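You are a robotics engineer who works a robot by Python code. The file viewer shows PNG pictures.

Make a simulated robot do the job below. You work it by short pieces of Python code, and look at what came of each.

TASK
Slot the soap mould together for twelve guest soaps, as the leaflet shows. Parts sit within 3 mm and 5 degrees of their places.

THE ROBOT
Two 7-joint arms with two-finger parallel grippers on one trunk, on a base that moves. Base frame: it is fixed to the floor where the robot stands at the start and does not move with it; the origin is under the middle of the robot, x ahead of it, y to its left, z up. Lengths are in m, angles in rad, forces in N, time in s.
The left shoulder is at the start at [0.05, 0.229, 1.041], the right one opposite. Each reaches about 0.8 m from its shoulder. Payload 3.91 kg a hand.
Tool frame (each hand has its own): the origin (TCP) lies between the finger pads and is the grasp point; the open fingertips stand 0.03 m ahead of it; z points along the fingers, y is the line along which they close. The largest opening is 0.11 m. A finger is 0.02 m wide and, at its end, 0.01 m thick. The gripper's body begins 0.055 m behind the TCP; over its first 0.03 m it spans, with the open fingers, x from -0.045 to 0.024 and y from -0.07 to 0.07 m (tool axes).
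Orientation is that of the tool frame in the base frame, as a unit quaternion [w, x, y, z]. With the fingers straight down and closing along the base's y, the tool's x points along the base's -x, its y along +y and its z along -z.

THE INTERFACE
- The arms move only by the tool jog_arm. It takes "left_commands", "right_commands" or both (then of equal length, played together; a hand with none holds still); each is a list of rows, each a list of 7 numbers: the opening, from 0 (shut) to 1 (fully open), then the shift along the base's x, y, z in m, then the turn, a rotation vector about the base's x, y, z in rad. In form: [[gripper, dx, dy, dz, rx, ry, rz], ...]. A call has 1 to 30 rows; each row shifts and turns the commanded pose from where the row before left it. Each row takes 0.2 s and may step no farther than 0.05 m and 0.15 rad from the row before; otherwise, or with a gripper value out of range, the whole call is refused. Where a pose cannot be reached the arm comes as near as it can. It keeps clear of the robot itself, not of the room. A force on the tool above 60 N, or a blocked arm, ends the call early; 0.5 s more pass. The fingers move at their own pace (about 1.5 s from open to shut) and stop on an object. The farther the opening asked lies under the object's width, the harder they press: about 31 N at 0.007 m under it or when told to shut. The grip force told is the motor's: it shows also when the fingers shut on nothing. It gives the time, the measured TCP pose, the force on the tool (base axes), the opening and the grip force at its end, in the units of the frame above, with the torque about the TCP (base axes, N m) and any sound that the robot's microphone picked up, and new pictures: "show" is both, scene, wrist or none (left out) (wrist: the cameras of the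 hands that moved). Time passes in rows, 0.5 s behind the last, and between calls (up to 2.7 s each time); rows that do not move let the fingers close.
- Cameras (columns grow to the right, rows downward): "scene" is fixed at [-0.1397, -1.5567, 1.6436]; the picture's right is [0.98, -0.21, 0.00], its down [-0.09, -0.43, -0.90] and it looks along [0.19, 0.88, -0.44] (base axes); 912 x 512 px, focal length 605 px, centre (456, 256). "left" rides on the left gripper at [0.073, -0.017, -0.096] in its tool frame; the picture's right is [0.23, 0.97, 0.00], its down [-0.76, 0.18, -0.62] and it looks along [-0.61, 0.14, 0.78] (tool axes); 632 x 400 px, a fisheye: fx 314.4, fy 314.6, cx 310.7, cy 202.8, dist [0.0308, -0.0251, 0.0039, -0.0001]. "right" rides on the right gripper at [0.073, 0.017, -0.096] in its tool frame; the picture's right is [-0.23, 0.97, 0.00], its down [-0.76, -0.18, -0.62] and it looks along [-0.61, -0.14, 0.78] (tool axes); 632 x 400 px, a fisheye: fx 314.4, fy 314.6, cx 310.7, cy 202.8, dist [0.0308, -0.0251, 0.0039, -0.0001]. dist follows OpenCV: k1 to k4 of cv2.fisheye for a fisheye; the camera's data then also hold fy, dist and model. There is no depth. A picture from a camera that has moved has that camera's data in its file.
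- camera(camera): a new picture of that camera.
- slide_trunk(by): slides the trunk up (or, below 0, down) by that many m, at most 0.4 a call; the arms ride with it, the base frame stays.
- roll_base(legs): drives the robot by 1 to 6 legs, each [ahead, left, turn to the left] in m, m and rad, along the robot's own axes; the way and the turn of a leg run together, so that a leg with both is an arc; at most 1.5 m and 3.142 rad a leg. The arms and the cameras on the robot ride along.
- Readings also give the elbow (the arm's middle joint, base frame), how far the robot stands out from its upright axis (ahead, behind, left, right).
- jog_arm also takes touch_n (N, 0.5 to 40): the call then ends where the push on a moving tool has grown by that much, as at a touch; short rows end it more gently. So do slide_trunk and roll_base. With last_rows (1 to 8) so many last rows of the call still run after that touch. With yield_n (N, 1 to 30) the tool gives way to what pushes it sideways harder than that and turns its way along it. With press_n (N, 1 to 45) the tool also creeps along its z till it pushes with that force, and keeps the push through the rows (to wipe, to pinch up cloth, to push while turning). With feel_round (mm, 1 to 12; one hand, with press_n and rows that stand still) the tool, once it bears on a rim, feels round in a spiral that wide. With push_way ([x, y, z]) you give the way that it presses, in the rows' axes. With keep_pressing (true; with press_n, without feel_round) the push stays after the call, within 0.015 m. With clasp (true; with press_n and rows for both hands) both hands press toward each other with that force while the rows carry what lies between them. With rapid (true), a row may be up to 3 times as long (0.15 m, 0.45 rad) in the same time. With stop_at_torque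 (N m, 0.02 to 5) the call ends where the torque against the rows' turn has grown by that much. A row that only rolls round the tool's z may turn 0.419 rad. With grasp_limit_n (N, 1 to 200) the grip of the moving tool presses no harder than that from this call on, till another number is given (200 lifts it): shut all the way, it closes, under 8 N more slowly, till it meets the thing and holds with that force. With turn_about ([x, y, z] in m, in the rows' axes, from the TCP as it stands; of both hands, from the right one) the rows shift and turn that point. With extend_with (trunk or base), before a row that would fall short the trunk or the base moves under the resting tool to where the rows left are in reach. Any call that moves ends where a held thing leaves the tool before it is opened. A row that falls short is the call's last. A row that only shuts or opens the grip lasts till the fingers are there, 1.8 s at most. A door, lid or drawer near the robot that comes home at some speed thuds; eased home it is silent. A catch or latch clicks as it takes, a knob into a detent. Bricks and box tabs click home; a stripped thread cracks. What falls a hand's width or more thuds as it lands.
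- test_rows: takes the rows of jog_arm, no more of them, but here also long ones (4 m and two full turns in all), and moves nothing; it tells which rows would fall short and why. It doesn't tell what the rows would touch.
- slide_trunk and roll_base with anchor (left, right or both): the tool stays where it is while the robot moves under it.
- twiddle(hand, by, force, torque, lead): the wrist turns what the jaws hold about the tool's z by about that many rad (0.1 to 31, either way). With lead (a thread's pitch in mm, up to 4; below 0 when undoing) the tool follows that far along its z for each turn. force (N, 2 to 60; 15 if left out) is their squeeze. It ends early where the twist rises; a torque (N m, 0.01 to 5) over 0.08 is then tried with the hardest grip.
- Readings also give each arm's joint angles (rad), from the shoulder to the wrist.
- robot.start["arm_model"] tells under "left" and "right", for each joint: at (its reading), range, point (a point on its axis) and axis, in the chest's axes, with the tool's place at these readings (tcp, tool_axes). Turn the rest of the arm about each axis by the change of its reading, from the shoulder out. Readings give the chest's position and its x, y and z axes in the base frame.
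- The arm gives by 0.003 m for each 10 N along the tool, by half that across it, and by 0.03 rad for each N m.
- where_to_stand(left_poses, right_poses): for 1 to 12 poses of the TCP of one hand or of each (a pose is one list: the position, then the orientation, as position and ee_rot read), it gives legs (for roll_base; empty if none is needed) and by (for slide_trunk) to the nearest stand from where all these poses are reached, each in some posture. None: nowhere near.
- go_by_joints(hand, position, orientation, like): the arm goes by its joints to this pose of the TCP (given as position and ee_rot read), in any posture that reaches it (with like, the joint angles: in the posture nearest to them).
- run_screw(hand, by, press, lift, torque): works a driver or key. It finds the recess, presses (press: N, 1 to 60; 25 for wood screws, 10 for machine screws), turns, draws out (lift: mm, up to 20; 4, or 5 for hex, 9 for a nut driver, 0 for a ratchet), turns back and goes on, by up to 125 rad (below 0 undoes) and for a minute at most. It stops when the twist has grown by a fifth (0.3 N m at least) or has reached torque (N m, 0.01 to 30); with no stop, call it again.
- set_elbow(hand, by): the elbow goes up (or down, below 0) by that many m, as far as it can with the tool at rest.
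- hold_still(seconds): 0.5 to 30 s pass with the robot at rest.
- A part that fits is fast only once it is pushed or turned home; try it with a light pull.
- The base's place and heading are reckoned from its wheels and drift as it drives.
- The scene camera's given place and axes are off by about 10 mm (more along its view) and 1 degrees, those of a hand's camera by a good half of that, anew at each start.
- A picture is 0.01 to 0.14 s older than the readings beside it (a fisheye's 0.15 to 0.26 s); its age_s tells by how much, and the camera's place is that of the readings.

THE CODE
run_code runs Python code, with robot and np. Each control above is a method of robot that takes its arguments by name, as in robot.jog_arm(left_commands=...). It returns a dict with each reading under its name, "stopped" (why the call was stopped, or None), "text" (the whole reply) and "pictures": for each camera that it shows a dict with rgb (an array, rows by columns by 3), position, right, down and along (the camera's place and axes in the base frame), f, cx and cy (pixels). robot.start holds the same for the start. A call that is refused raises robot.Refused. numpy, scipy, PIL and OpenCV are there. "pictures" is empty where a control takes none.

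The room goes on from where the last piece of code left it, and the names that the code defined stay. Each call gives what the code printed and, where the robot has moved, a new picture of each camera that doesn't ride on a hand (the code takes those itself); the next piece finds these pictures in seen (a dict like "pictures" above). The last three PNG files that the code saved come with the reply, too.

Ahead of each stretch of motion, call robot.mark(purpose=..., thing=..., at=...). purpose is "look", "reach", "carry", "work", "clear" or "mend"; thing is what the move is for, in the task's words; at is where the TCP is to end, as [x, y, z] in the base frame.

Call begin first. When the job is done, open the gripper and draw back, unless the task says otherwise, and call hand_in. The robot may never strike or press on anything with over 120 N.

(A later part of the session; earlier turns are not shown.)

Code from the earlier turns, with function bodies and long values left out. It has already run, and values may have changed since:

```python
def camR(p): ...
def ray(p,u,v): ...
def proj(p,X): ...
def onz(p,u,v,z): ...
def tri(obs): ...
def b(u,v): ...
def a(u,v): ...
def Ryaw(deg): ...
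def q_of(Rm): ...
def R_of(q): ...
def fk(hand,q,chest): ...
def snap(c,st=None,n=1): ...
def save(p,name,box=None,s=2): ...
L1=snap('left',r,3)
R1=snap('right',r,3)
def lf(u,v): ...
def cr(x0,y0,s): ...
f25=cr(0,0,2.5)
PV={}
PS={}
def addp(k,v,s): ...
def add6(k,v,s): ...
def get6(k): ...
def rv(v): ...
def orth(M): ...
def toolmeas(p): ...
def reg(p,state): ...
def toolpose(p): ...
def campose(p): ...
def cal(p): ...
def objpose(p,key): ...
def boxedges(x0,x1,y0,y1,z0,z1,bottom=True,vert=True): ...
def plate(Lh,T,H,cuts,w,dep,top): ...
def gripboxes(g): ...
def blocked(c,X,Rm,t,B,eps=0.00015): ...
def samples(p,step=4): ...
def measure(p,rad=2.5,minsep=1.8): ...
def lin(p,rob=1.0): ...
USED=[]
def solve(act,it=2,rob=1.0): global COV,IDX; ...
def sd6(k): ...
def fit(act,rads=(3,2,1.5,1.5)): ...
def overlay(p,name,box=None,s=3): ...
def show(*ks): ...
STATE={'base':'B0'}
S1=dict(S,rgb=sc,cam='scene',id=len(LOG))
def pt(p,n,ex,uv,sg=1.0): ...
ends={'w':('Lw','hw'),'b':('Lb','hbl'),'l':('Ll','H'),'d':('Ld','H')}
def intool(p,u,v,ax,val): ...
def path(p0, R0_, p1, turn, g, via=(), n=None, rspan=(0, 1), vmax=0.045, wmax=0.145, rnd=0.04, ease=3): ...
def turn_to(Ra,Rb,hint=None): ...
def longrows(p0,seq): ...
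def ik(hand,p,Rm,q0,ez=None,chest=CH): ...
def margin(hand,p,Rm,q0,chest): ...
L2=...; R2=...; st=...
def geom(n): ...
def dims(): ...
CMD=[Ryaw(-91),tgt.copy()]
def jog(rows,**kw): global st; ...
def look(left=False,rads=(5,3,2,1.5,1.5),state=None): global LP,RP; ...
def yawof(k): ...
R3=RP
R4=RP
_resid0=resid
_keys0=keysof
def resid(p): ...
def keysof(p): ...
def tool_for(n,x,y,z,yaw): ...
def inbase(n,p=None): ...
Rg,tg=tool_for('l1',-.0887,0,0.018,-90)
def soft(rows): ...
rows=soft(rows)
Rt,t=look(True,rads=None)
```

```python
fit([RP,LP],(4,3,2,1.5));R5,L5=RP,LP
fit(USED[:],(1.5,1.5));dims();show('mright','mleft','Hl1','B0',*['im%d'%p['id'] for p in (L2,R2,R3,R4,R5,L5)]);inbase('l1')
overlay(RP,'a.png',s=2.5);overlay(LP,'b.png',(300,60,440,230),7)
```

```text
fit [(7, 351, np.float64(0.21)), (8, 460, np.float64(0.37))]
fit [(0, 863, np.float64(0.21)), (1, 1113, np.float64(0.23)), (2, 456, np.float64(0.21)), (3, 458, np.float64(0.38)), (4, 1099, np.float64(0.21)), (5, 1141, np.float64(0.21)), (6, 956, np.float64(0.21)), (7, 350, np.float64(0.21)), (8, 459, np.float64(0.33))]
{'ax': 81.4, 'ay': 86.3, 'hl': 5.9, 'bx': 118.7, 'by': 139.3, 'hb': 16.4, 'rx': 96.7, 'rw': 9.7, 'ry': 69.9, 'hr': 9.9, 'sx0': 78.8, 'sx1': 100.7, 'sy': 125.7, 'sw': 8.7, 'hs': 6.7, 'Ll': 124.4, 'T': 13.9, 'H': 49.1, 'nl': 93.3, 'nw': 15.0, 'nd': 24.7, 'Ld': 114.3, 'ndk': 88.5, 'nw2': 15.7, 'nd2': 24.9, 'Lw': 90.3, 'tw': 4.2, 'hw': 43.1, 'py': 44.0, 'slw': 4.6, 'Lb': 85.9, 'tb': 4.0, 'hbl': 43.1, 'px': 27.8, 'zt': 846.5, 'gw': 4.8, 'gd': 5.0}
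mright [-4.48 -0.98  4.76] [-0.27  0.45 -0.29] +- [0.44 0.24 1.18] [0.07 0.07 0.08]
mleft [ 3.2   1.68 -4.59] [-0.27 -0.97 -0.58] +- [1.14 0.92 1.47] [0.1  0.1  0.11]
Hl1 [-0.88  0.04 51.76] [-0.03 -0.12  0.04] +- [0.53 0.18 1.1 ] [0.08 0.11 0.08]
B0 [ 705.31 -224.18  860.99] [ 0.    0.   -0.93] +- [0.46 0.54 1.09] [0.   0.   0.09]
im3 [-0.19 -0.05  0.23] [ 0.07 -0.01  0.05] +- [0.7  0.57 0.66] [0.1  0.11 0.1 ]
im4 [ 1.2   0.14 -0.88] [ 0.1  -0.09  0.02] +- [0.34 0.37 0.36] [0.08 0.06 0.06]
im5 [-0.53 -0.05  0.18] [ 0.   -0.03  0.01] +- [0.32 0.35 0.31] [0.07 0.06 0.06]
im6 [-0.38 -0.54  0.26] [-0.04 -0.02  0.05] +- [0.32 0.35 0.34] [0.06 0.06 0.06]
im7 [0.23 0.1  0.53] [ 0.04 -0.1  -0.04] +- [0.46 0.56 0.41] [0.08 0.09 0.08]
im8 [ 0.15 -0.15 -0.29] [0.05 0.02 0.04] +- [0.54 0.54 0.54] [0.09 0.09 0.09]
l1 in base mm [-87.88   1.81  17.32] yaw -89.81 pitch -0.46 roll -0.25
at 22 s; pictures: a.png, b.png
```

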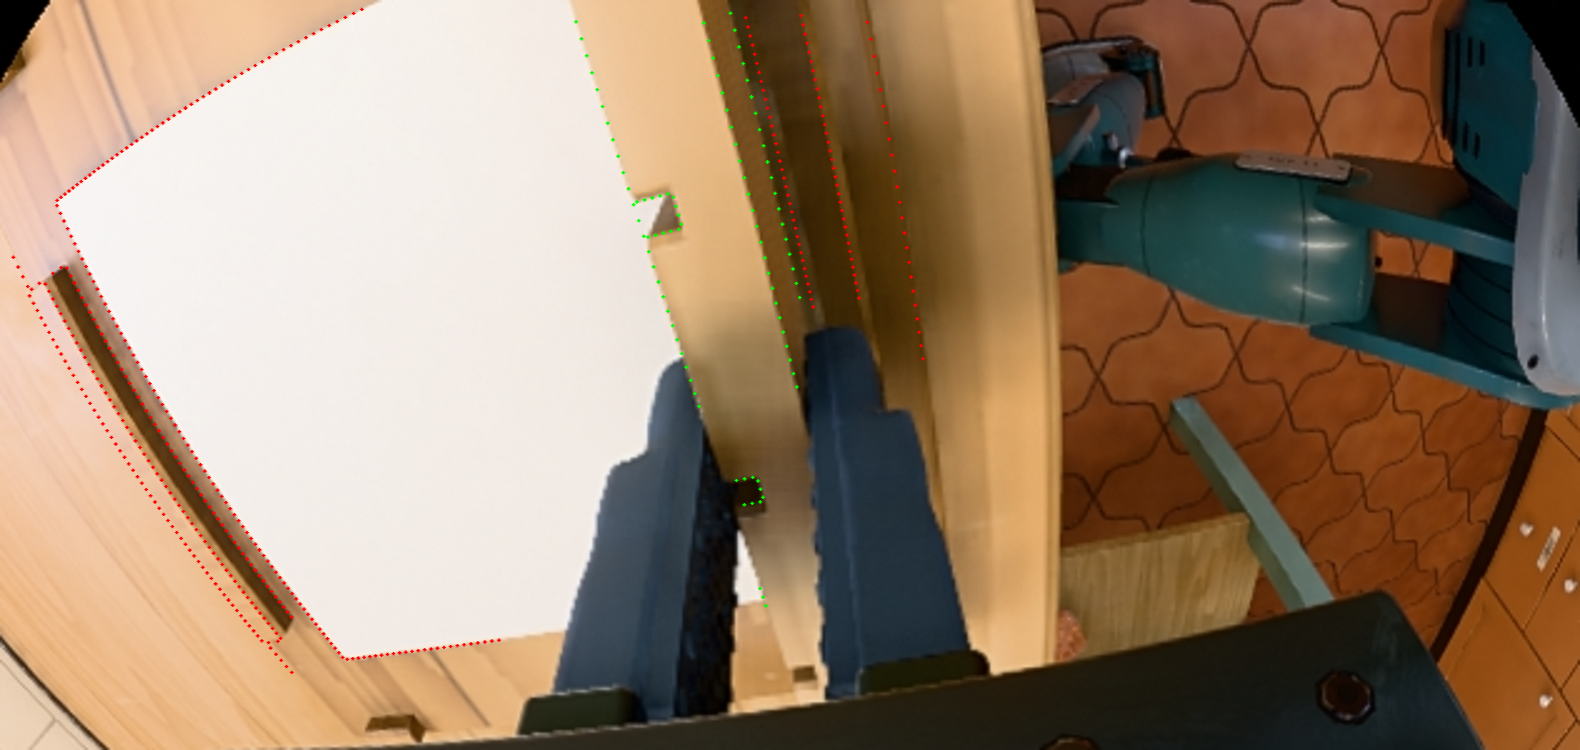

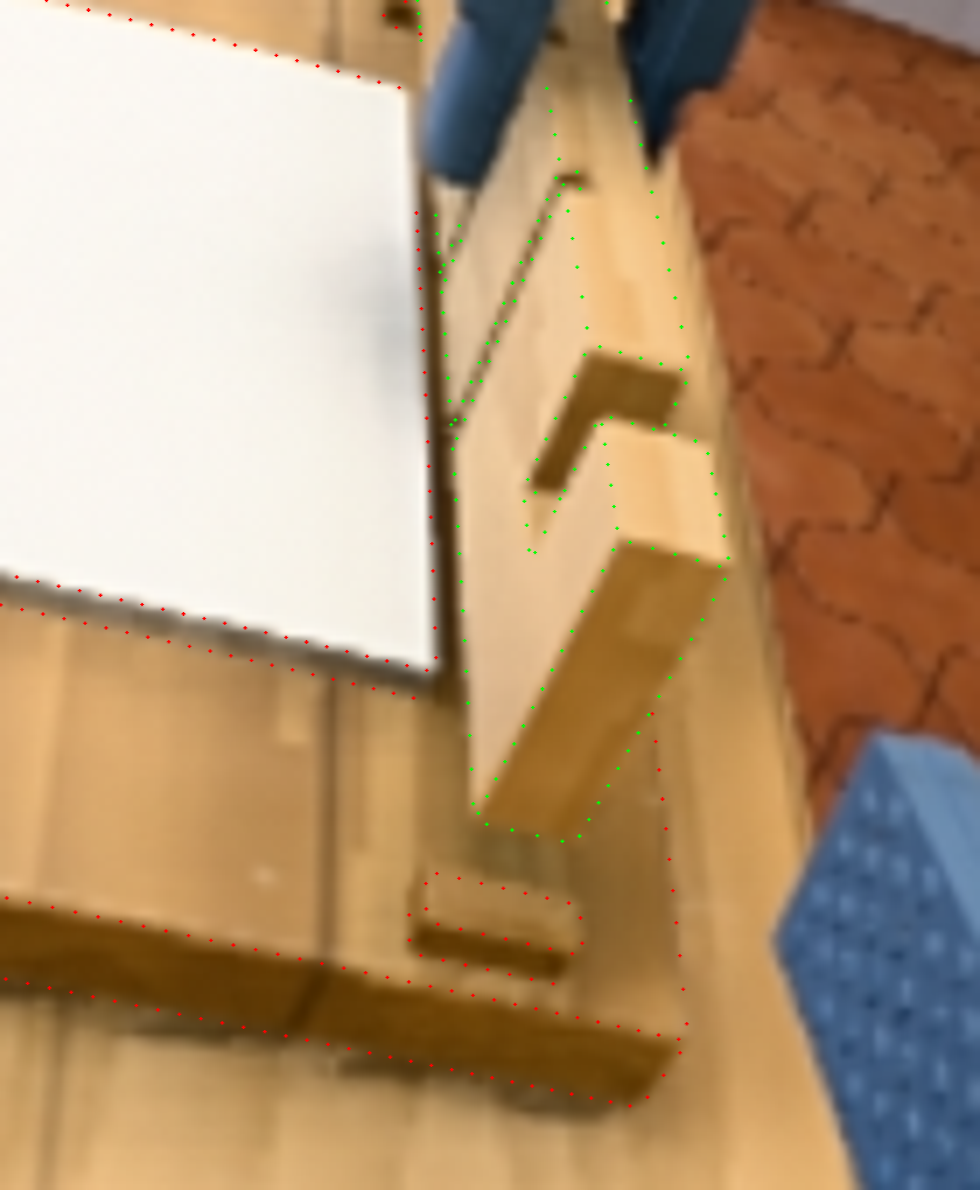

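```python
def lower(n,x,y,yaw,z1,z2,step=0.002,touch=6,fast=None):
    Rt,t=toolpose(RP);Rg,tg=tool_for(n,x,y,z1,yaw)
    rows=[[0.0,*map(float,tg-t),*map(float,turn_to(Rt,Rg))]]
    z=z1
    while z>z2+1e-9:
        s=0.005 if fast and fast[0]>=z>=fast[1]+0.005 else step
        s=min(s,z-z2);rows.append([0.0,0,0,-s,0,0,0]);z-=s
    rows+=[[0.0,0,0,0,0,0,0]]*2
    s=jog(rows,touch_n=touch)
    if s['stopped']: CMD[1]=np.array(s['right_position'])
    return s
lower('l1',-.0888,0,-90,0.013,-0.0015)
Rt,t=look(True);inbase('l1')
overlay(RP,'a.png',s=2.5);save(LP,'b.png',(300,60,440,230),7)
```

```text
t 24.0 stop None pos [0.6179, -0.2229, 0.9127] cmd [ 0.6163 -0.2236  0.9117] rot-cmd [ 0.37 -0.16 -0.15] F [-0.6, -1.4, 2.4] M [0.2, 0.02, -0.01] gap 0.0138 30.7 
  q [2.515, 0.08, -2.258, 2.032, -0.705, 0.866, 2.855] chest [0.2897, -0.2089, 1.0407]
fit [(9, 278, np.float64(0.14)), (10, 428, np.float64(0.39))]
tool [ 616.42 -223.18  912.66] -cmd [0.08 0.46 0.98] [ 0.33 -0.22 -0.07] corr [-0.3 -0.5  0.2 -1.  -1.4 -0.1]
l1 in base mm [-89.01   0.11  -0.06] yaw -90.24 pitch -0.0 roll 0.03
at 24 s; pictures: scene, a.png, b.png
```

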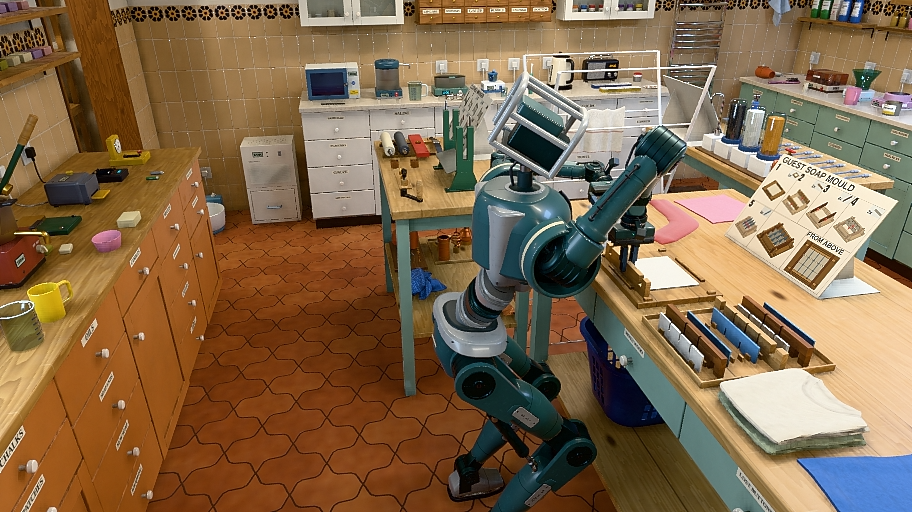

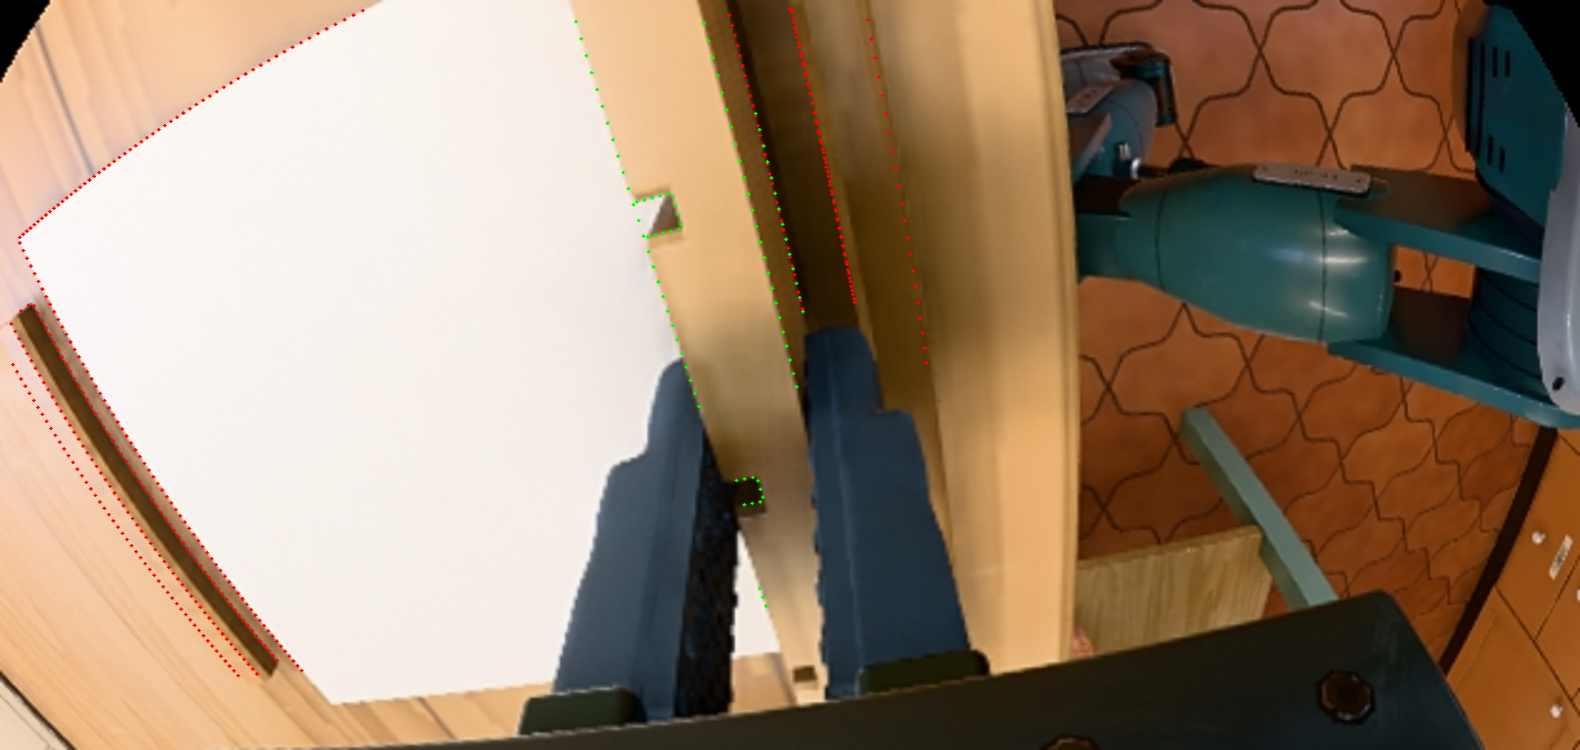

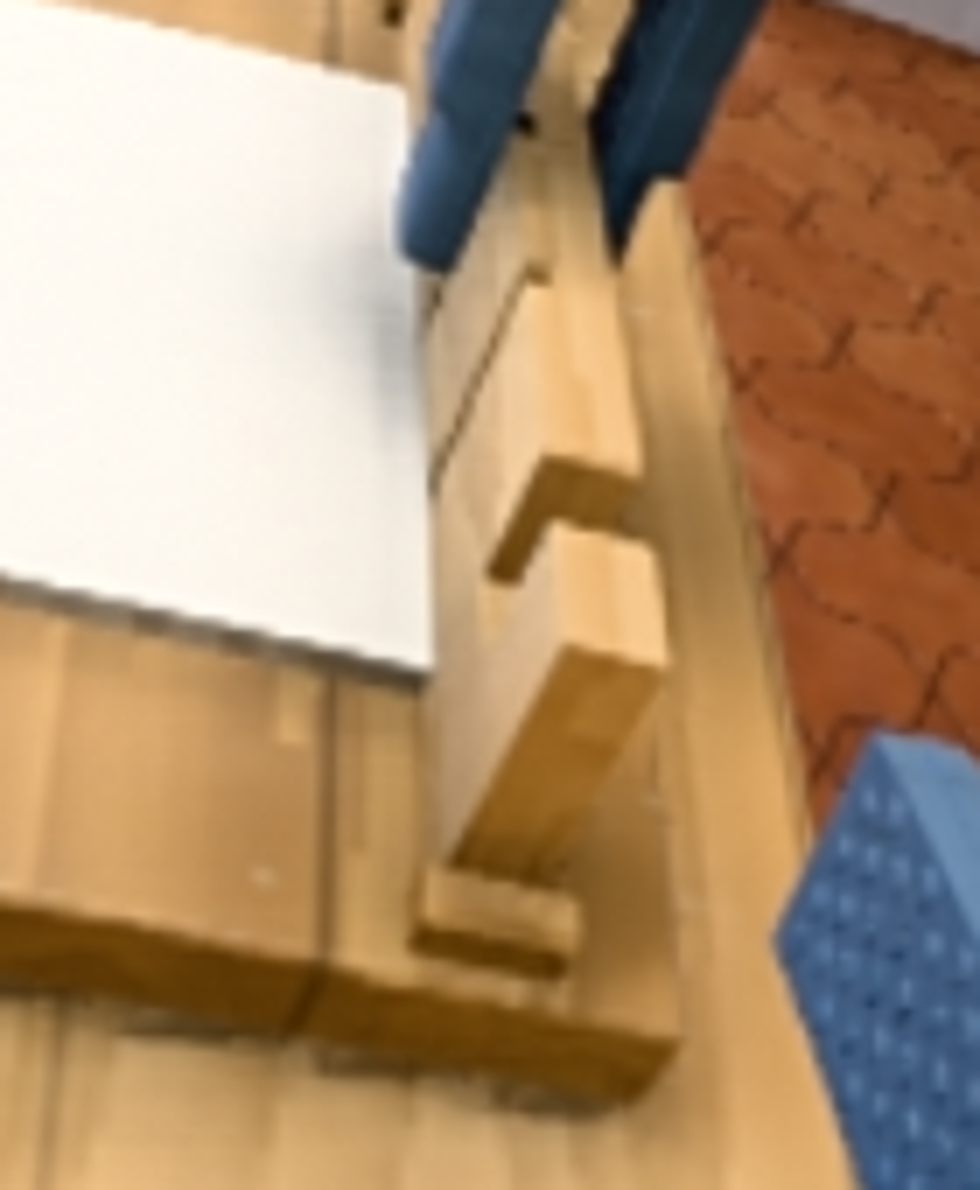

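```python
def height(n): return PV[ends[n[0]][1]]
def opening(n): return (0.026 if n[0] in 'ld' else 0.015)/0.11
def placed(n):
    Rb,tb=objpose(RP,STATE['base']);Ro,to=objpose(RP,STATE[n]);M=Rb.T@Ro
    add6('M'+n,[*((to-tb)@Rb),0,0,np.arctan2(M[1,0],M[0,0])],[.0007,.0007,.0005,.01,.003,.005]);STATE[n]='M'+n
def release_to(n,nxt,psi,hint=None,lift=0.062):
    Rt,t=toolpose(RP);placed(n)
    robot.mark(purpose='clear',thing=NAME[n],at=(t+[0,0,lift]).tolist())
    jog([[opening(n),0,0,0,0,0,0]])
    _,c=objpose(RP,STATE[nxt]);tg=c+[0,0,height(nxt)+0.043];Rg=Ryaw(yawof(STATE[nxt])-90+psi)
    t=t-[0,0,.001]
    rows=soft(path(t,Rt,tg,turn_to(Rt,Rg,hint),opening(nxt),via=[t+[0,0,lift],[tg[0],tg[1],t[2]+lift]],rspan=(0.15,0.92),rnd=0.03))
    z=0
    for x in rows:
        if z<0.04: x[0]=opening(n)
        else: break
        z+=x[3]
    tx=robot.test_rows(right_commands=rows)['text'];print(len(rows),tx)
    if 'every row' in tx:
        robot.mark(purpose='reach',thing=NAME[nxt],at=(tg-[0,0,.04]).tolist());jog(rows)
NAME=dict(l1='first light wall of the soap mould',l2='second light wall of the soap mould',d1='first dark wall of the soap mould',d2='second dark wall of the soap mould',w1='white divider of the soap mould',w2='white divider of the soap mould',b1='blue divider of the soap mould',b2='blue divider of the soap mould',b3='blue divider of the soap mould')
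release_to('l1','l2',90)
Rt,t=look(True);show('mright','Tl2','Ml1')
overlay(RP,'a.png',s=2.5)
```

```text
t 24.6 stop None pos [0.6166, -0.2221, 0.9099] cmd [ 0.6163 -0.2236  0.9117] rot-cmd [ 0.37 -0.16 -0.15] F [0.1, 0.5, 0.2] M [0.0, -0.03, 0.0] gap 0.0258 0.0 
  q [2.513, 0.079, -2.26, 2.032, -0.707, 0.862, 2.855] chest [0.2897, -0.2089, 1.0406]
13 every row is in reach
t 27.7 stop None pos [0.7595, -0.5482, 0.9379] cmd [ 0.7591 -0.549   0.9387] rot-cmd [-0.08  0.19  0.26] F [0.4, 0.0, -0.3] M [0.01, 0.03, -0.02] gap 0.0258 0.0 
  q [2.206, 0.99, -2.164, 1.646, -1.244, 1.517, 2.131] chest [0.2898, -0.2089, 1.0405]
fit [(11, 942, np.float64(0.21)), (12, 470, np.float64(0.36))]
tool [ 759.41 -548.54  938.96] -cmd [0.35 0.51 0.29] [0.05 0.17 0.24] corr [-0.2  0.2  0.9  1.6  0.  -0.1]
mright [-4.41 -0.82  4.4 ] [-0.29  0.42 -0.28] +- [0.28 0.2  1.11] [0.05 0.06 0.06]
Tl2 [ 759.32 -548.96    0.  ] [ 0.    0.   89.01] +- [0.31 0.32 0.  ] [0.   0.   0.08]
Ml1 [-89.25   0.1   -0.03] [ -0.06  -0.05 -90.2 ] +- [0.33 0.54 0.34] [0.36 0.12 0.09]
at 28 s; pictures: scene, a.png
```

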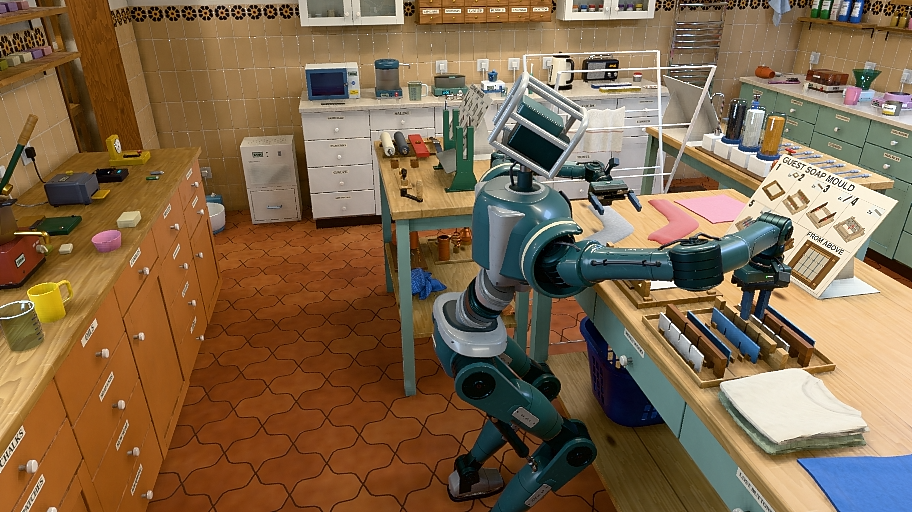

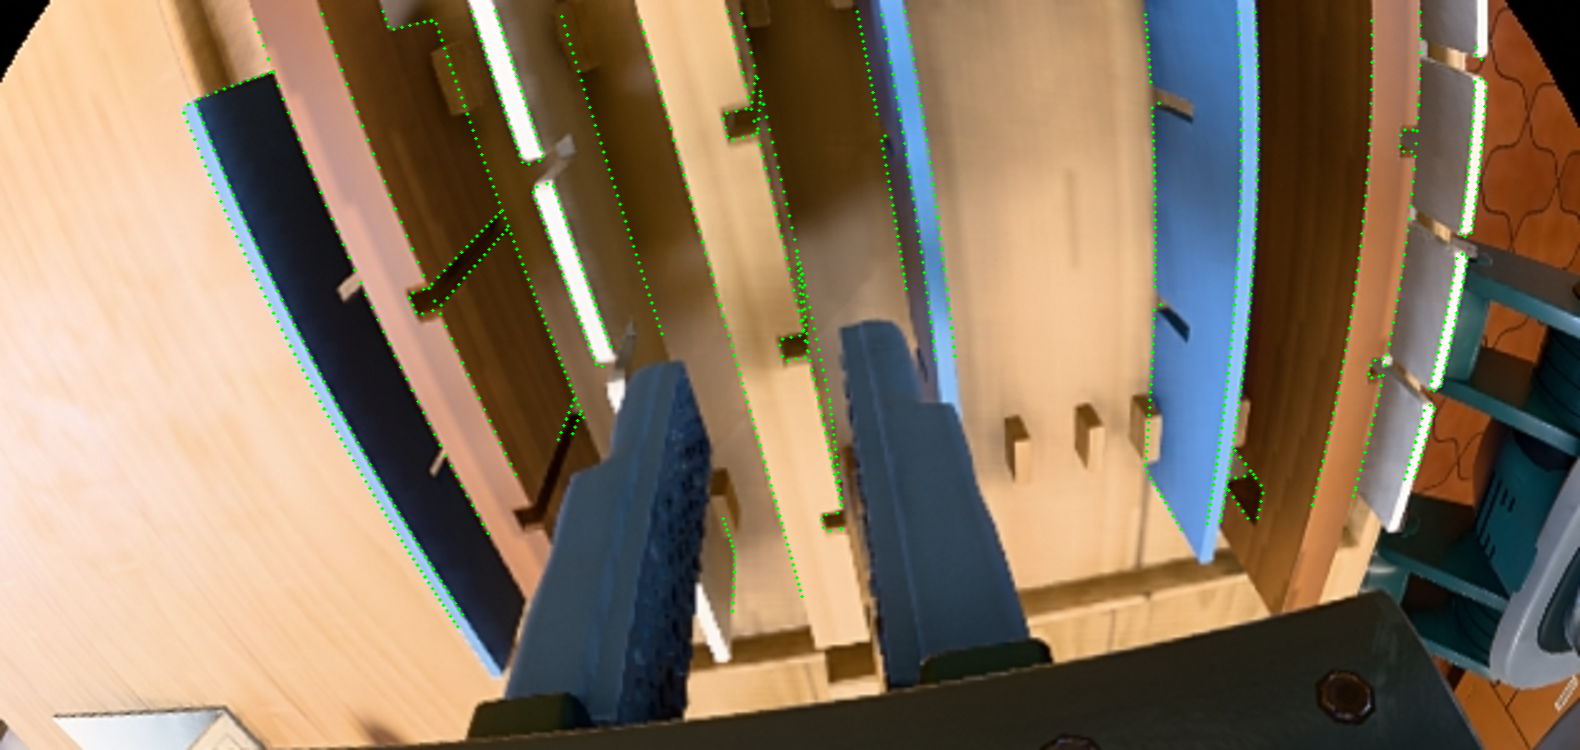

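```python
def grasp(n,psi,above=0.003):
    Rt,t=toolpose(RP);k=STATE[n];Ro,c=objpose(RP,k)
    Rg=Ryaw(yawof(k)-90+psi);tg=c+Ro@[0,0,height(n)*0.3];tg[2]=c[2]+height(n)+above
    jog(path(t,Rt,tg,turn_to(Rt,Rg),opening(n),n=4)+[[0.0,0,0,0,0,0,0]])
    add6('H'+n,[0,0,height(n)+above,0,0,0 if psi<0 else np.pi],[.002,.0002,.002,.002,.02,.002]);STATE[n]='H'+n
    look(rads=None);RP['tie']=[('H'+n,k)];fit([RP],(5,3,2,1.5,1.5));show('H'+n)
    return abs(st['right_finger_gap']-(0.014 if n[0] in 'ld' else 0.004))<0.002 and not st['stopped']
def carry(n,x,y,z,yaw,hint=None,zc=0.932):
    Rt,t=toolpose(RP);Rg,tg=tool_for(n,x,y,z,yaw);zz=t[2]+zc-PV['zt']
    via=[[t[0],t[1],zz]]+([[tg[0],tg[1],zz]] if zz>tg[2]+0.003 else [])
    rows=soft(path(t,Rt,tg,turn_to(Rt,Rg,hint),0,via=via,rspan=(0.2,0.92),rnd=0.025))
    tx=robot.test_rows(right_commands=rows)['text'];print(len(rows),tx)
    if 'every row' not in tx: return False
    robot.mark(purpose='carry',thing=NAME[n],at=(tg-[0,0,z-(0 if n[0] in 'ld' else PV['hl'])]).tolist());jog(rows)
    look(True);inbase(n);show('H'+n);return True
if grasp('l2',90):
    carry('l2',.0888,0,0.018,90)
overlay(RP,'a.png',s=2.5);overlay(LP,'b.png',(160,0,440,230),4)
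```

```text
t 29.6 stop None pos [0.7596, -0.5473, 0.898] cmd [ 0.759  -0.5495  0.8982] rot-cmd [-0.19 -0.07  0.25] F [-0.6, -0.4, 0.6] M [-0.03, -0.01, 0.05] gap 0.0138 31.0 
  q [2.098, 1.025, -2.131, 1.684, -1.323, 1.445, 2.162] chest [0.2898, -0.2089, 1.0405]
tool [ 759.92 -547.99  897.58] -cmd [ 0.95  1.47 -0.63] [-0.18 -0.02  0.22] corr [0. 0. 0. 0. 0. 0.]
fit [(13, 785, np.float64(0.21))]
Hl2 [ 0.94  0.1  51.67] [  0.06  -0.21 180.01] +- [0.29 0.14 0.97] [0.09 0.13 0.08]
13 every row is in reach
t 32.8 stop None pos [0.7939, -0.225, 0.9306] cmd [ 0.7939 -0.2255  0.9313] rot-cmd [-0.01 -0.25  0.02] F [-0.3, -0.4, -2.1] M [-0.01, -0.01, 0.01] gap 0.0138 30.5 
  q [1.981, 0.173, -1.934, 1.314, -1.105, 1.415, 2.623] chest [0.2898, -0.2089, 1.0406]
fit [(14, 290, np.float64(0.21)), (15, 457, np.float64(0.42))]
tool [ 793.5  -224.68  930.88] -cmd [-0.42  0.83 -0.46] [ 0.14 -0.24  0.08] corr [ 0.4  0.1  0.1  0.8 -0.3  0.2]
l2 in base mm [88.23 -0.14 18.31] yaw 89.87 pitch 0.36 roll -0.14
Hl2 [ 0.87  0.09 51.7 ] [  0.1   -0.29 180.01] +- [0.28 0.13 0.94] [0.08 0.11 0.07]
at 33 s; pictures: scene, a.png, b.png
```

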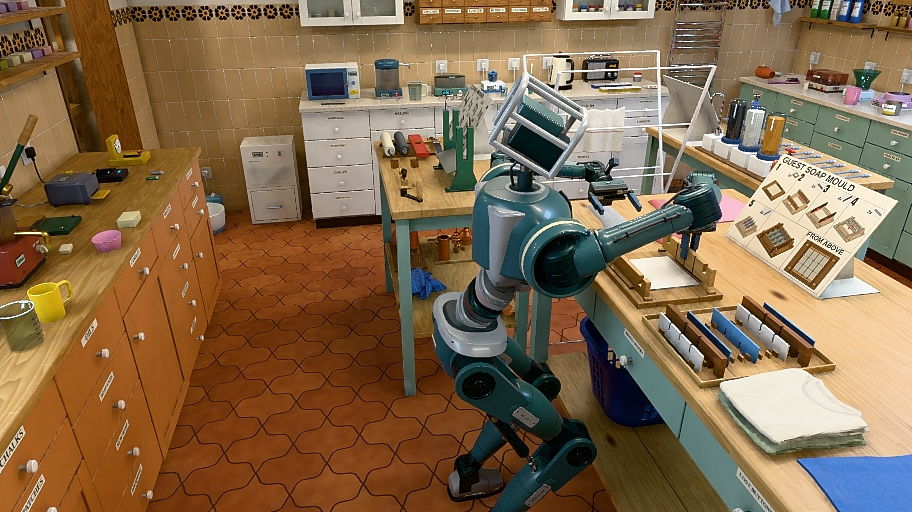

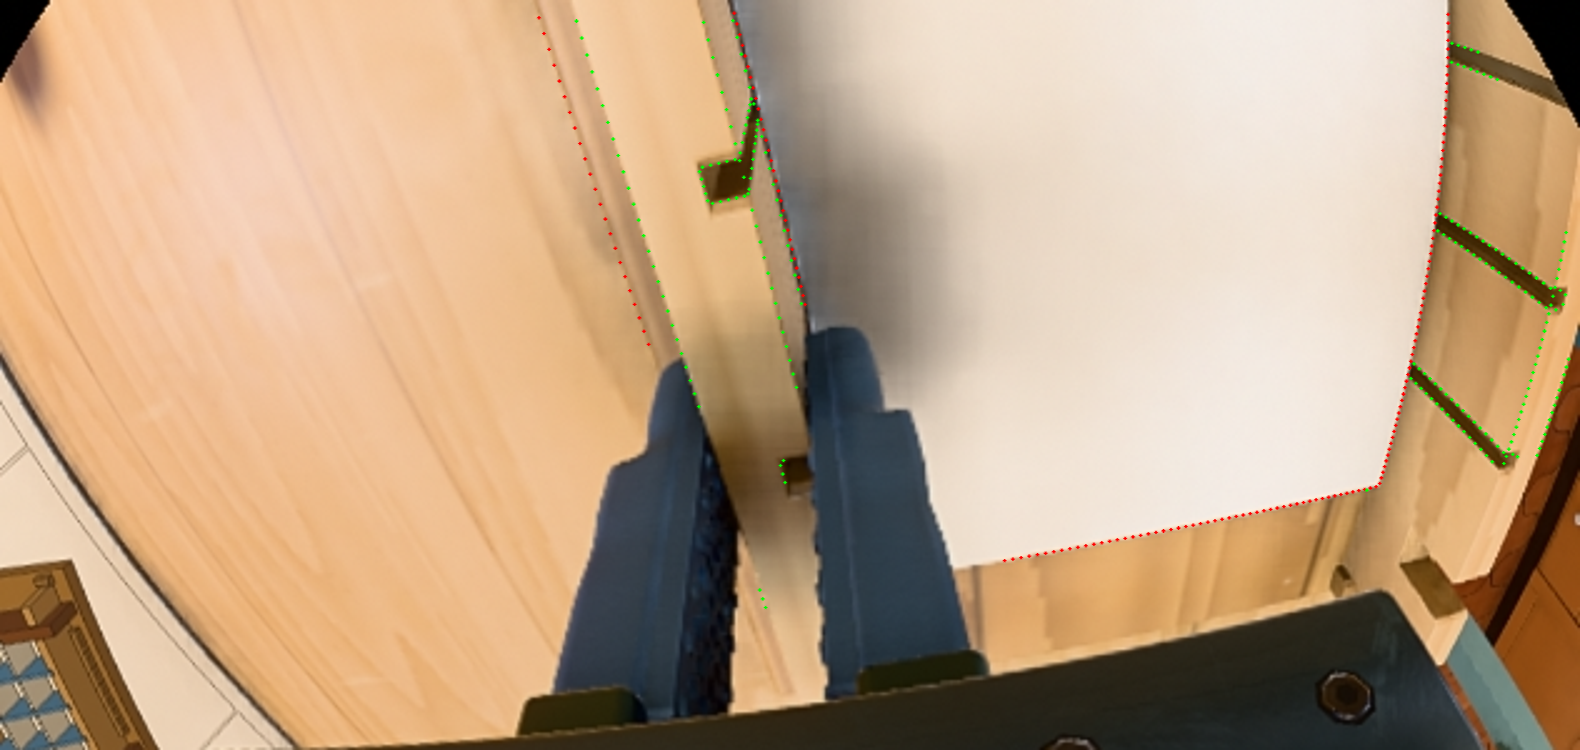

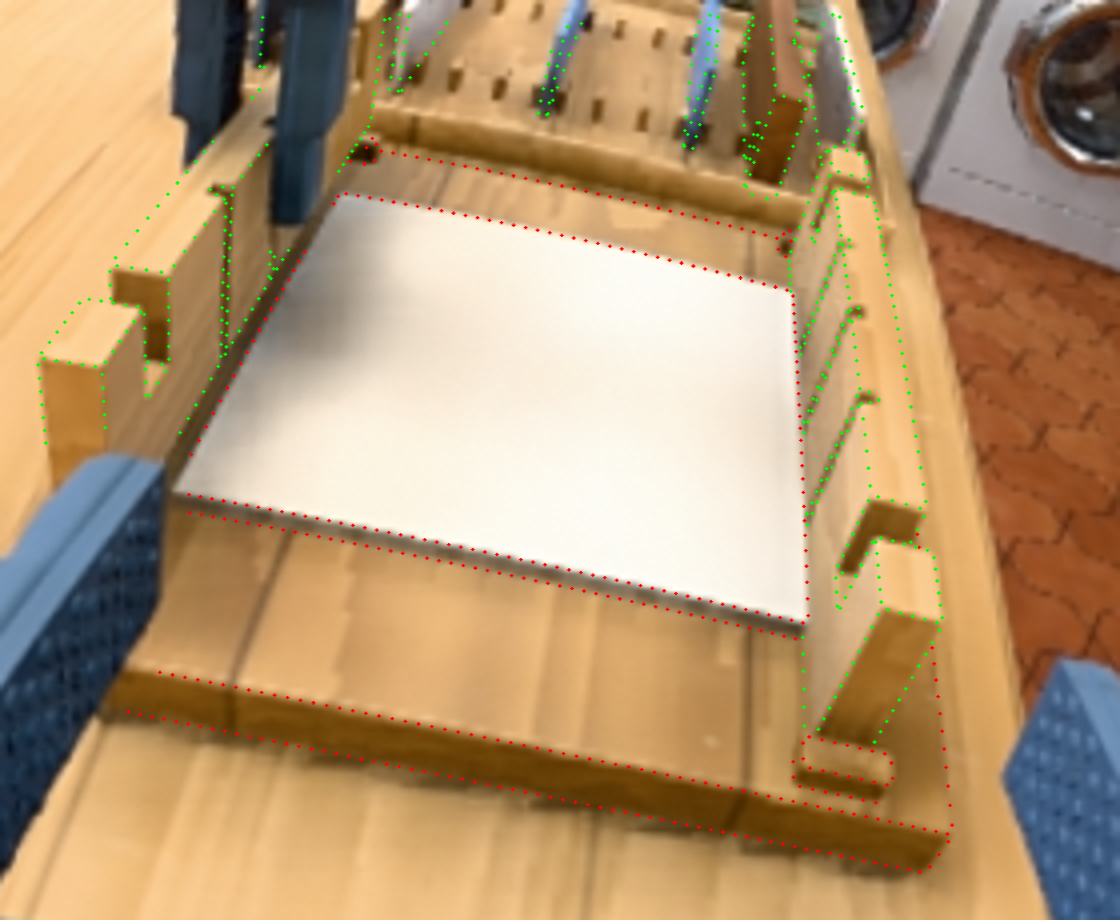

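```python
show('Ml1')
lower('l2',.0885,0,90,0.013,-0.0018)
Rt,t=look(True);inbase('l2');show('Ml1','Hl2')
overlay(LP,'b.png',(160,0,440,230),4)
```

```text
Ml1 [-89.06   0.66   0.47] [ -0.05  -0.06 -90.25] +- [0.22 0.16 0.16] [0.25 0.08 0.07]
t 35.1 stop None pos [0.7956, -0.2243, 0.9118] cmd [ 0.7943 -0.2251  0.9112] rot-cmd [ 0.26 -0.15  0.05] F [0.2, 0.3, 2.1] M [-0.22, 0.02, -0.04] gap 0.0138 31.1 
  q [1.965, 0.161, -1.969, 1.316, -1.105, 1.375, 2.623] chest [0.2896, -0.2089, 1.0405]
fit [(16, 198, np.float64(0.21)), (17, 422, np.float64(0.42))]
tool [ 795.25 -224.12  912.65] -cmd [0.93 0.93 1.42] [ 0.19 -0.14  0.08] corr [-0.5  0.2  1.1 -0.8  0.8  1.4]
l2 in base mm [89.62  0.24  0.19] yaw 90.03 pitch 0.04 roll 0.16
Ml1 [-89.03   0.65   0.48] [ -0.05  -0.08 -90.25] +- [0.2  0.15 0.15] [0.22 0.07 0.06]
Hl2 [ 0.81  0.11 51.72] [  0.15  -0.28 180.01] +- [0.27 0.13 0.93] [0.07 0.1  0.07]
at 35 s; pictures: scene, b.png
```

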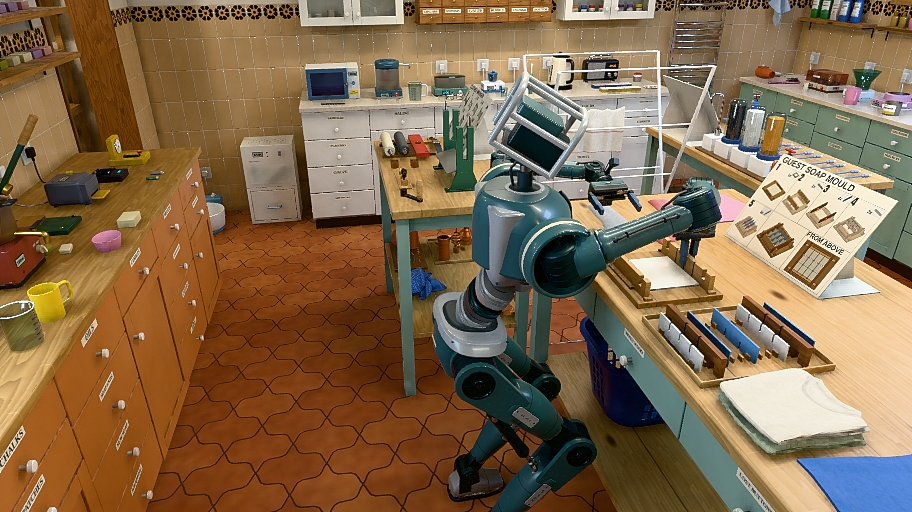

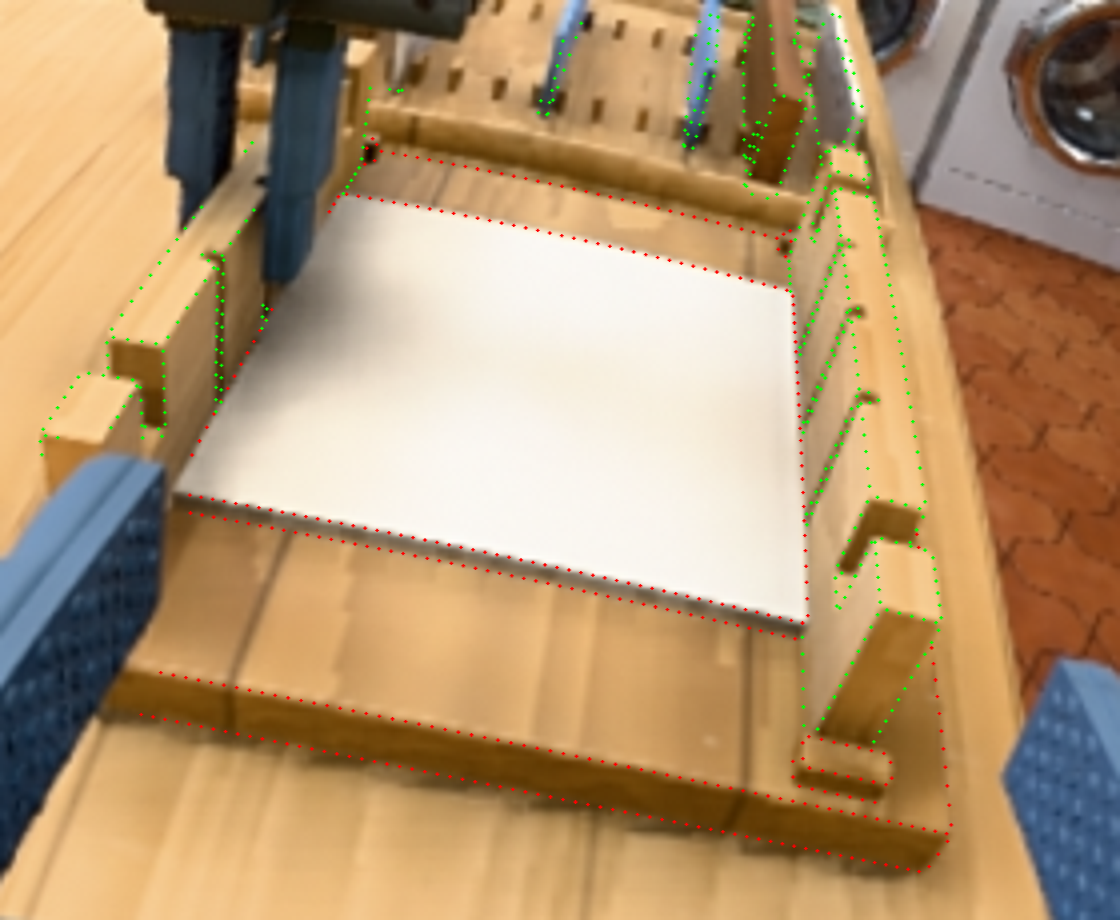

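```python
jog([[0.0,-.0009,0,.0006,0,0,0]])
Rt,t=look(True);inbase('l2')
NAME['d2'],NAME['d1']=NAME['d1'],NAME['d2']
release_to('l2','d2',90)
Rt,t=look(True);show('Td2','Ml1','Ml2','B0');dims()
overlay(RP,'a.png',s=2.5);overlay(LP,'b.png',(160,0,440,230),4)
```

```text
t 35.4 stop None pos [0.7956, -0.2243, 0.9118] cmd [ 0.7934 -0.2251  0.9118] rot-cmd [ 0.26 -0.15 -0.11] F [-0.6, -0.9, 2.3] M [0.09, 0.0, 0.01] gap 0.0138 31.1 
  q [1.965, 0.161, -1.969, 1.316, -1.105, 1.375, 2.623] chest [0.2896, -0.2089, 1.0405]
fit [(18, 200, np.float64(0.21)), (19, 426, np.float64(0.42))]
tool [ 795.33 -224.22  912.57] -cmd [1.92 0.84 0.74] [ 0.19 -0.16  0.02] corr [-0.4  0.1  1.  -0.8  0.5  1.8]
l2 in base mm [89.64  0.17  0.19] yaw 89.99 pitch 0.04 roll 0.16
t 36.0 stop None pos [0.7942, -0.2231, 0.9114] cmd [ 0.7934 -0.2251  0.9118] rot-cmd [ 0.18 -0.06  0.05] F [0.8, 0.9, 0.2] M [-0.01, 0.01, -0.01] gap 0.0256 0.0 
  q [1.963, 0.162, -1.97, 1.319, -1.107, 1.374, 2.623] chest [0.2897, -0.2089, 1.0405]
12 every row is in reach
t 38.9 stop None pos [0.826, -0.5506, 0.9386] cmd [ 0.8255 -0.5511  0.9387] rot-cmd [ 0.03 -0.16 -0.12] F [-0.6, -0.1, -0.2] M [-0.03, 0.0, 0.01] gap 0.0256 0.1 
  q [2.039, 0.826, -2.054, 1.316, -1.241, 1.531, 2.0] chest [0.2897, -0.2089, 1.0411]
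fit [(20, 654, np.float64(0.21)), (21, 475, np.float64(0.31))]
tool [ 826.23 -550.63  938.14] -cmd [ 0.75  0.51 -0.53] [ 0.08 -0.17  0.05] corr [ 0.1  0.5 -0.5  0.6  0.4  1.9]
Td2 [ 827.4  -550.44    0.  ] [ 0.    0.   88.99] +- [0.27 0.26 0.  ] [0.   0.   0.06]
Ml1 [-89.04   0.67   0.45] [ -0.05  -0.08 -90.25] +- [0.18 0.15 0.14] [0.18 0.06 0.05]
Ml2 [89.41  0.1   0.22] [ 0.15  0.05 89.9 ] +- [0.37 0.54 0.34] [0.41 0.12 0.1 ]
B0 [ 705.62 -223.81  860.67] [ 0.    0.   -0.98] +- [0.26 0.32 0.92] [0.   0.   0.06]
{'ax': 81.4, 'ay': 86.4, 'hl': 5.9, 'bx': 118.8, 'by': 139.7, 'hb': 16.2, 'rx': 96.8, 'rw': 9.7, 'ry': 70.0, 'hr': 9.9, 'sx0': 78.8, 'sx1': 100.7, 'sy': 125.3, 'sw': 9.6, 'hs': 6.9, 'Ll': 124.4, 'T': 13.9, 'H': 49.3, 'nl': 93.7, 'nw': 14.8, 'nd': 24.5, 'Ld': 114.6, 'ndk': 88.9, 'nw2': 15.8, 'nd2': 24.9, 'Lw': 90.6, 'tw': 4.1, 'hw': 43.3, 'py': 44.2, 'slw': 4.7, 'Lb': 86.1, 'tb': 4.0, 'hbl': 43.3, 'px': 27.8, 'zt': 846.1, 'gw': 4.8, 'gd': 5.0}
at 39 s; pictures: scene, a.png, b.png
```

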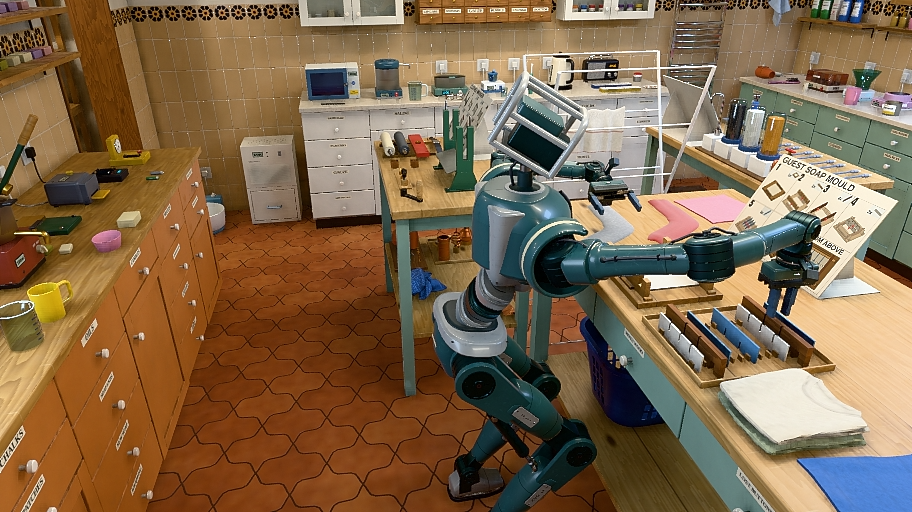

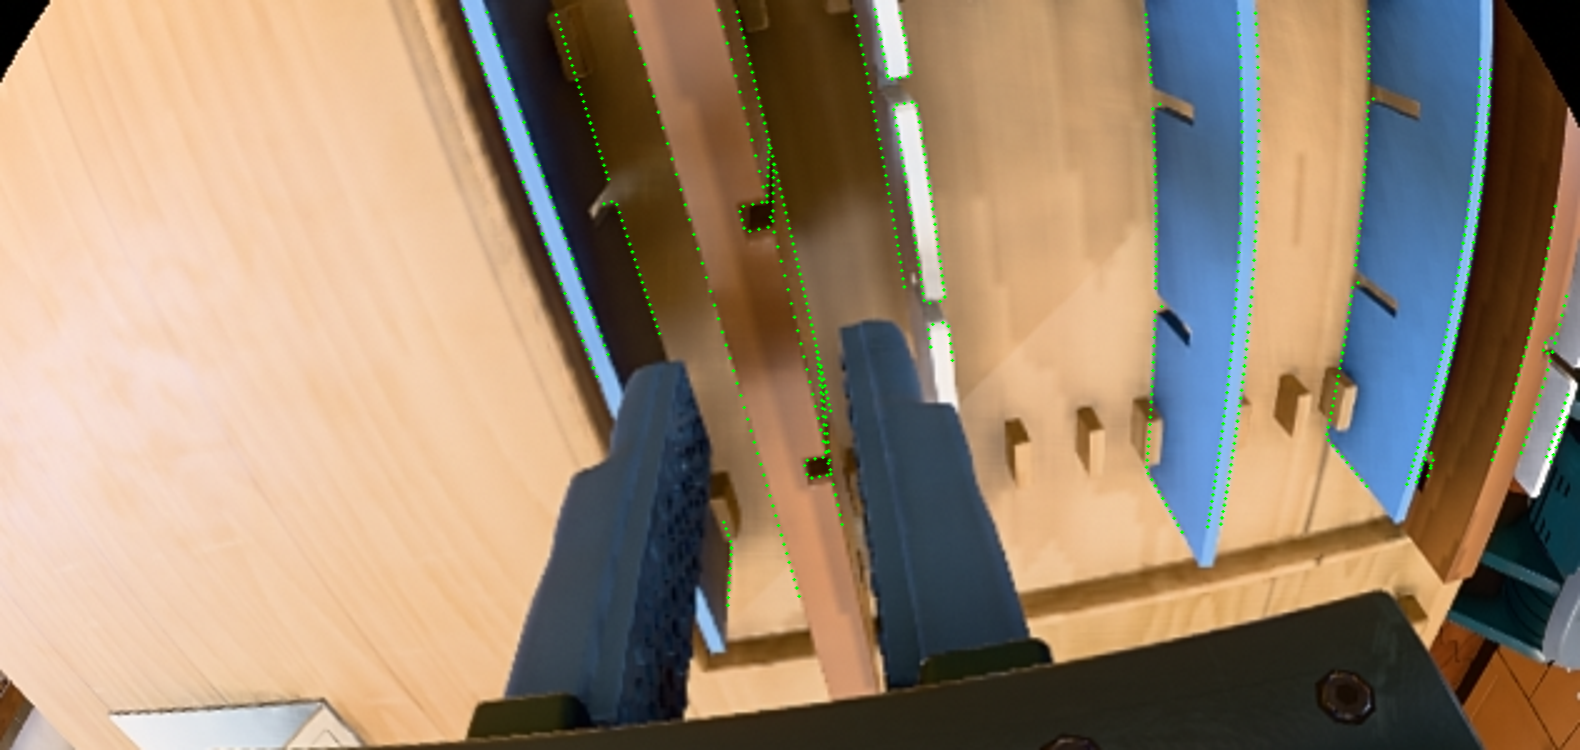

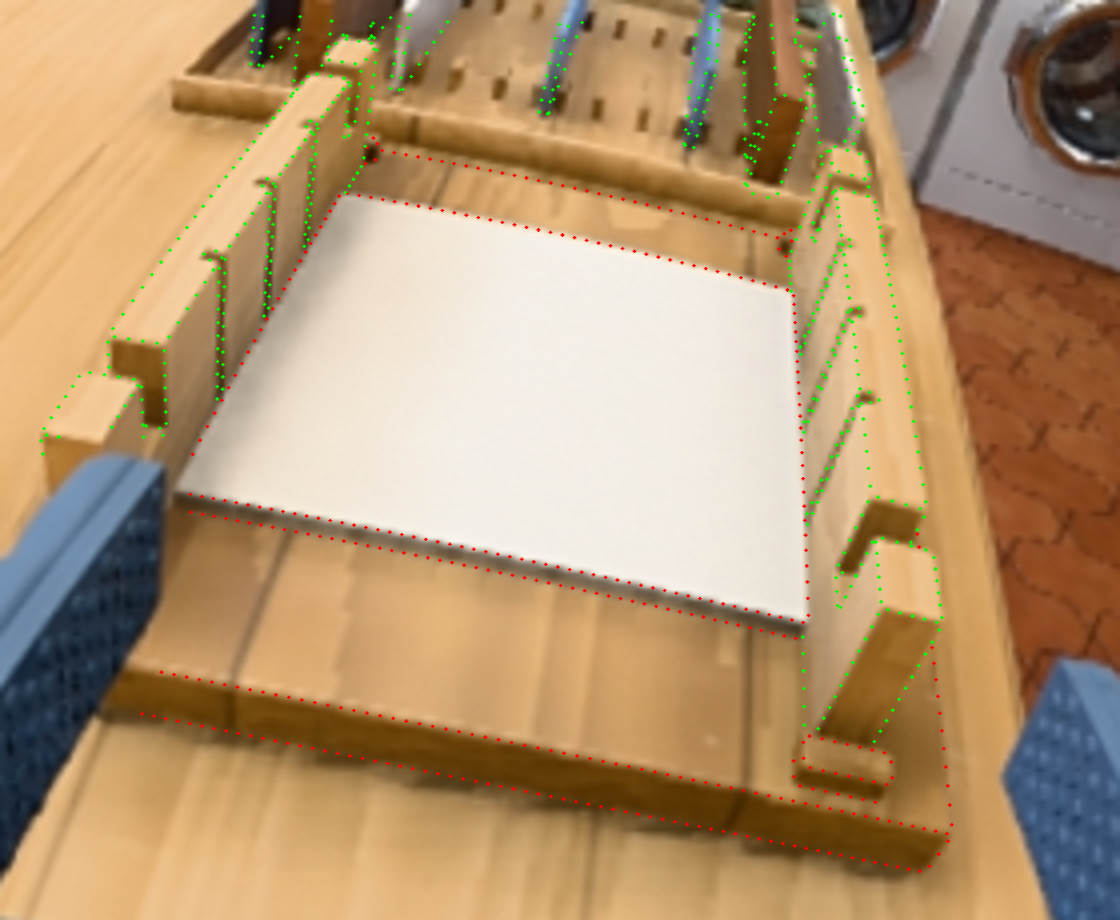

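```python
def feat(n,xl):  # point of a placed part, in the mould's frame
    v=get6(STATE[n]);return v[:3]+rv([0,0,v[5]])@rv([v[3],v[4],0])@np.array(xl)
def dark_target(s):
    A=feat('l1',[-s*PV['nl'],0,.025]);B=feat('l2',[s*PV['nl'],0,.025]);c=(A+B)/2
    return c[0],c[1],np.degrees(np.arctan2(B[1]-A[1],B[0]-A[0]))+(180 if s>0 else 0)
if grasp('d2',90):
    x,y,yw=dark_target(1);print(x,y,yw)
    carry('d2',x,y,0.056,yw,zc=0.938)
print(dark_target(1));show('Ml1','Ml2')
overlay(RP,'a.png',s=2.5);overlay(LP,'b.png',(160,0,440,230),4)
```

```text
t 40.6 stop None pos [0.8273, -0.5493, 0.8988] cmd [ 0.8266 -0.551   0.899 ] rot-cmd [-0.17 -0.09 -0.08] F [0.7, 0.0, 0.2] M [-0.01, -0.01, 0.02] gap 0.0139 31.1 
  q [1.97, 0.836, -2.066, 1.346, -1.272, 1.45, 2.018] chest [0.2898, -0.2089, 1.0411]
tool [ 827.76 -548.64  898.07] -cmd [ 1.11  2.32 -0.91] [-0.15 -0.15 -0.04] corr [0. 0. 0. 0. 0. 0.]
fit [(22, 497, np.float64(0.21))]
Hd2 [ 0.93  0.17 52.14] [  0.06  -0.23 180.02] +- [0.3  0.12 0.88] [0.09 0.13 0.09]
0.0005076969675341728 0.09407892462649138 179.8173005394134
18 every row is in reach
t 45.0 stop None pos [0.7079, -0.1297, 0.9703] cmd [ 0.7062 -0.1316  0.9698] rot-cmd [0.1  0.2  0.01] F [0.3, 0.7, -0.8] M [-0.02, 0.02, 0.0] gap 0.0138 31.2 
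  q [1.998, 0.007, -1.716, 1.393, -1.122, 1.518, 1.367] chest [0.2898, -0.2089, 1.0409]
fit [(23, 390, np.float64(0.21)), (24, 568, np.float64(0.21))]
tool [ 707.07 -130.99  969.91] -cmd [0.89 0.64 0.14] [ 0.08  0.11 -0.08] corr [-0.7 -0.9 -0.3 -0.5 -1.2 -1.1]
d2 in base mm [ 0.48 92.26 57.38] yaw 179.72 pitch 0.28 roll 0.11
Hd2 [ 0.77  0.2  51.93] [  0.09  -0.26 179.99] +- [0.24 0.11 0.85] [0.06 0.08 0.07]
(np.float64(0.0004577494957263145), np.float64(0.09413320565529772), np.float64(179.79997455048778))
Ml1 [-89.05   0.65   0.47] [ -0.02  -0.06 -90.21] +- [0.16 0.11 0.12] [0.16 0.06 0.04]
Ml2 [89.39  0.03  0.22] [ 0.18  0.06 89.92] +- [0.33 0.53 0.32] [0.37 0.1  0.08]
at 45 s; pictures: scene, a.png, b.png
```

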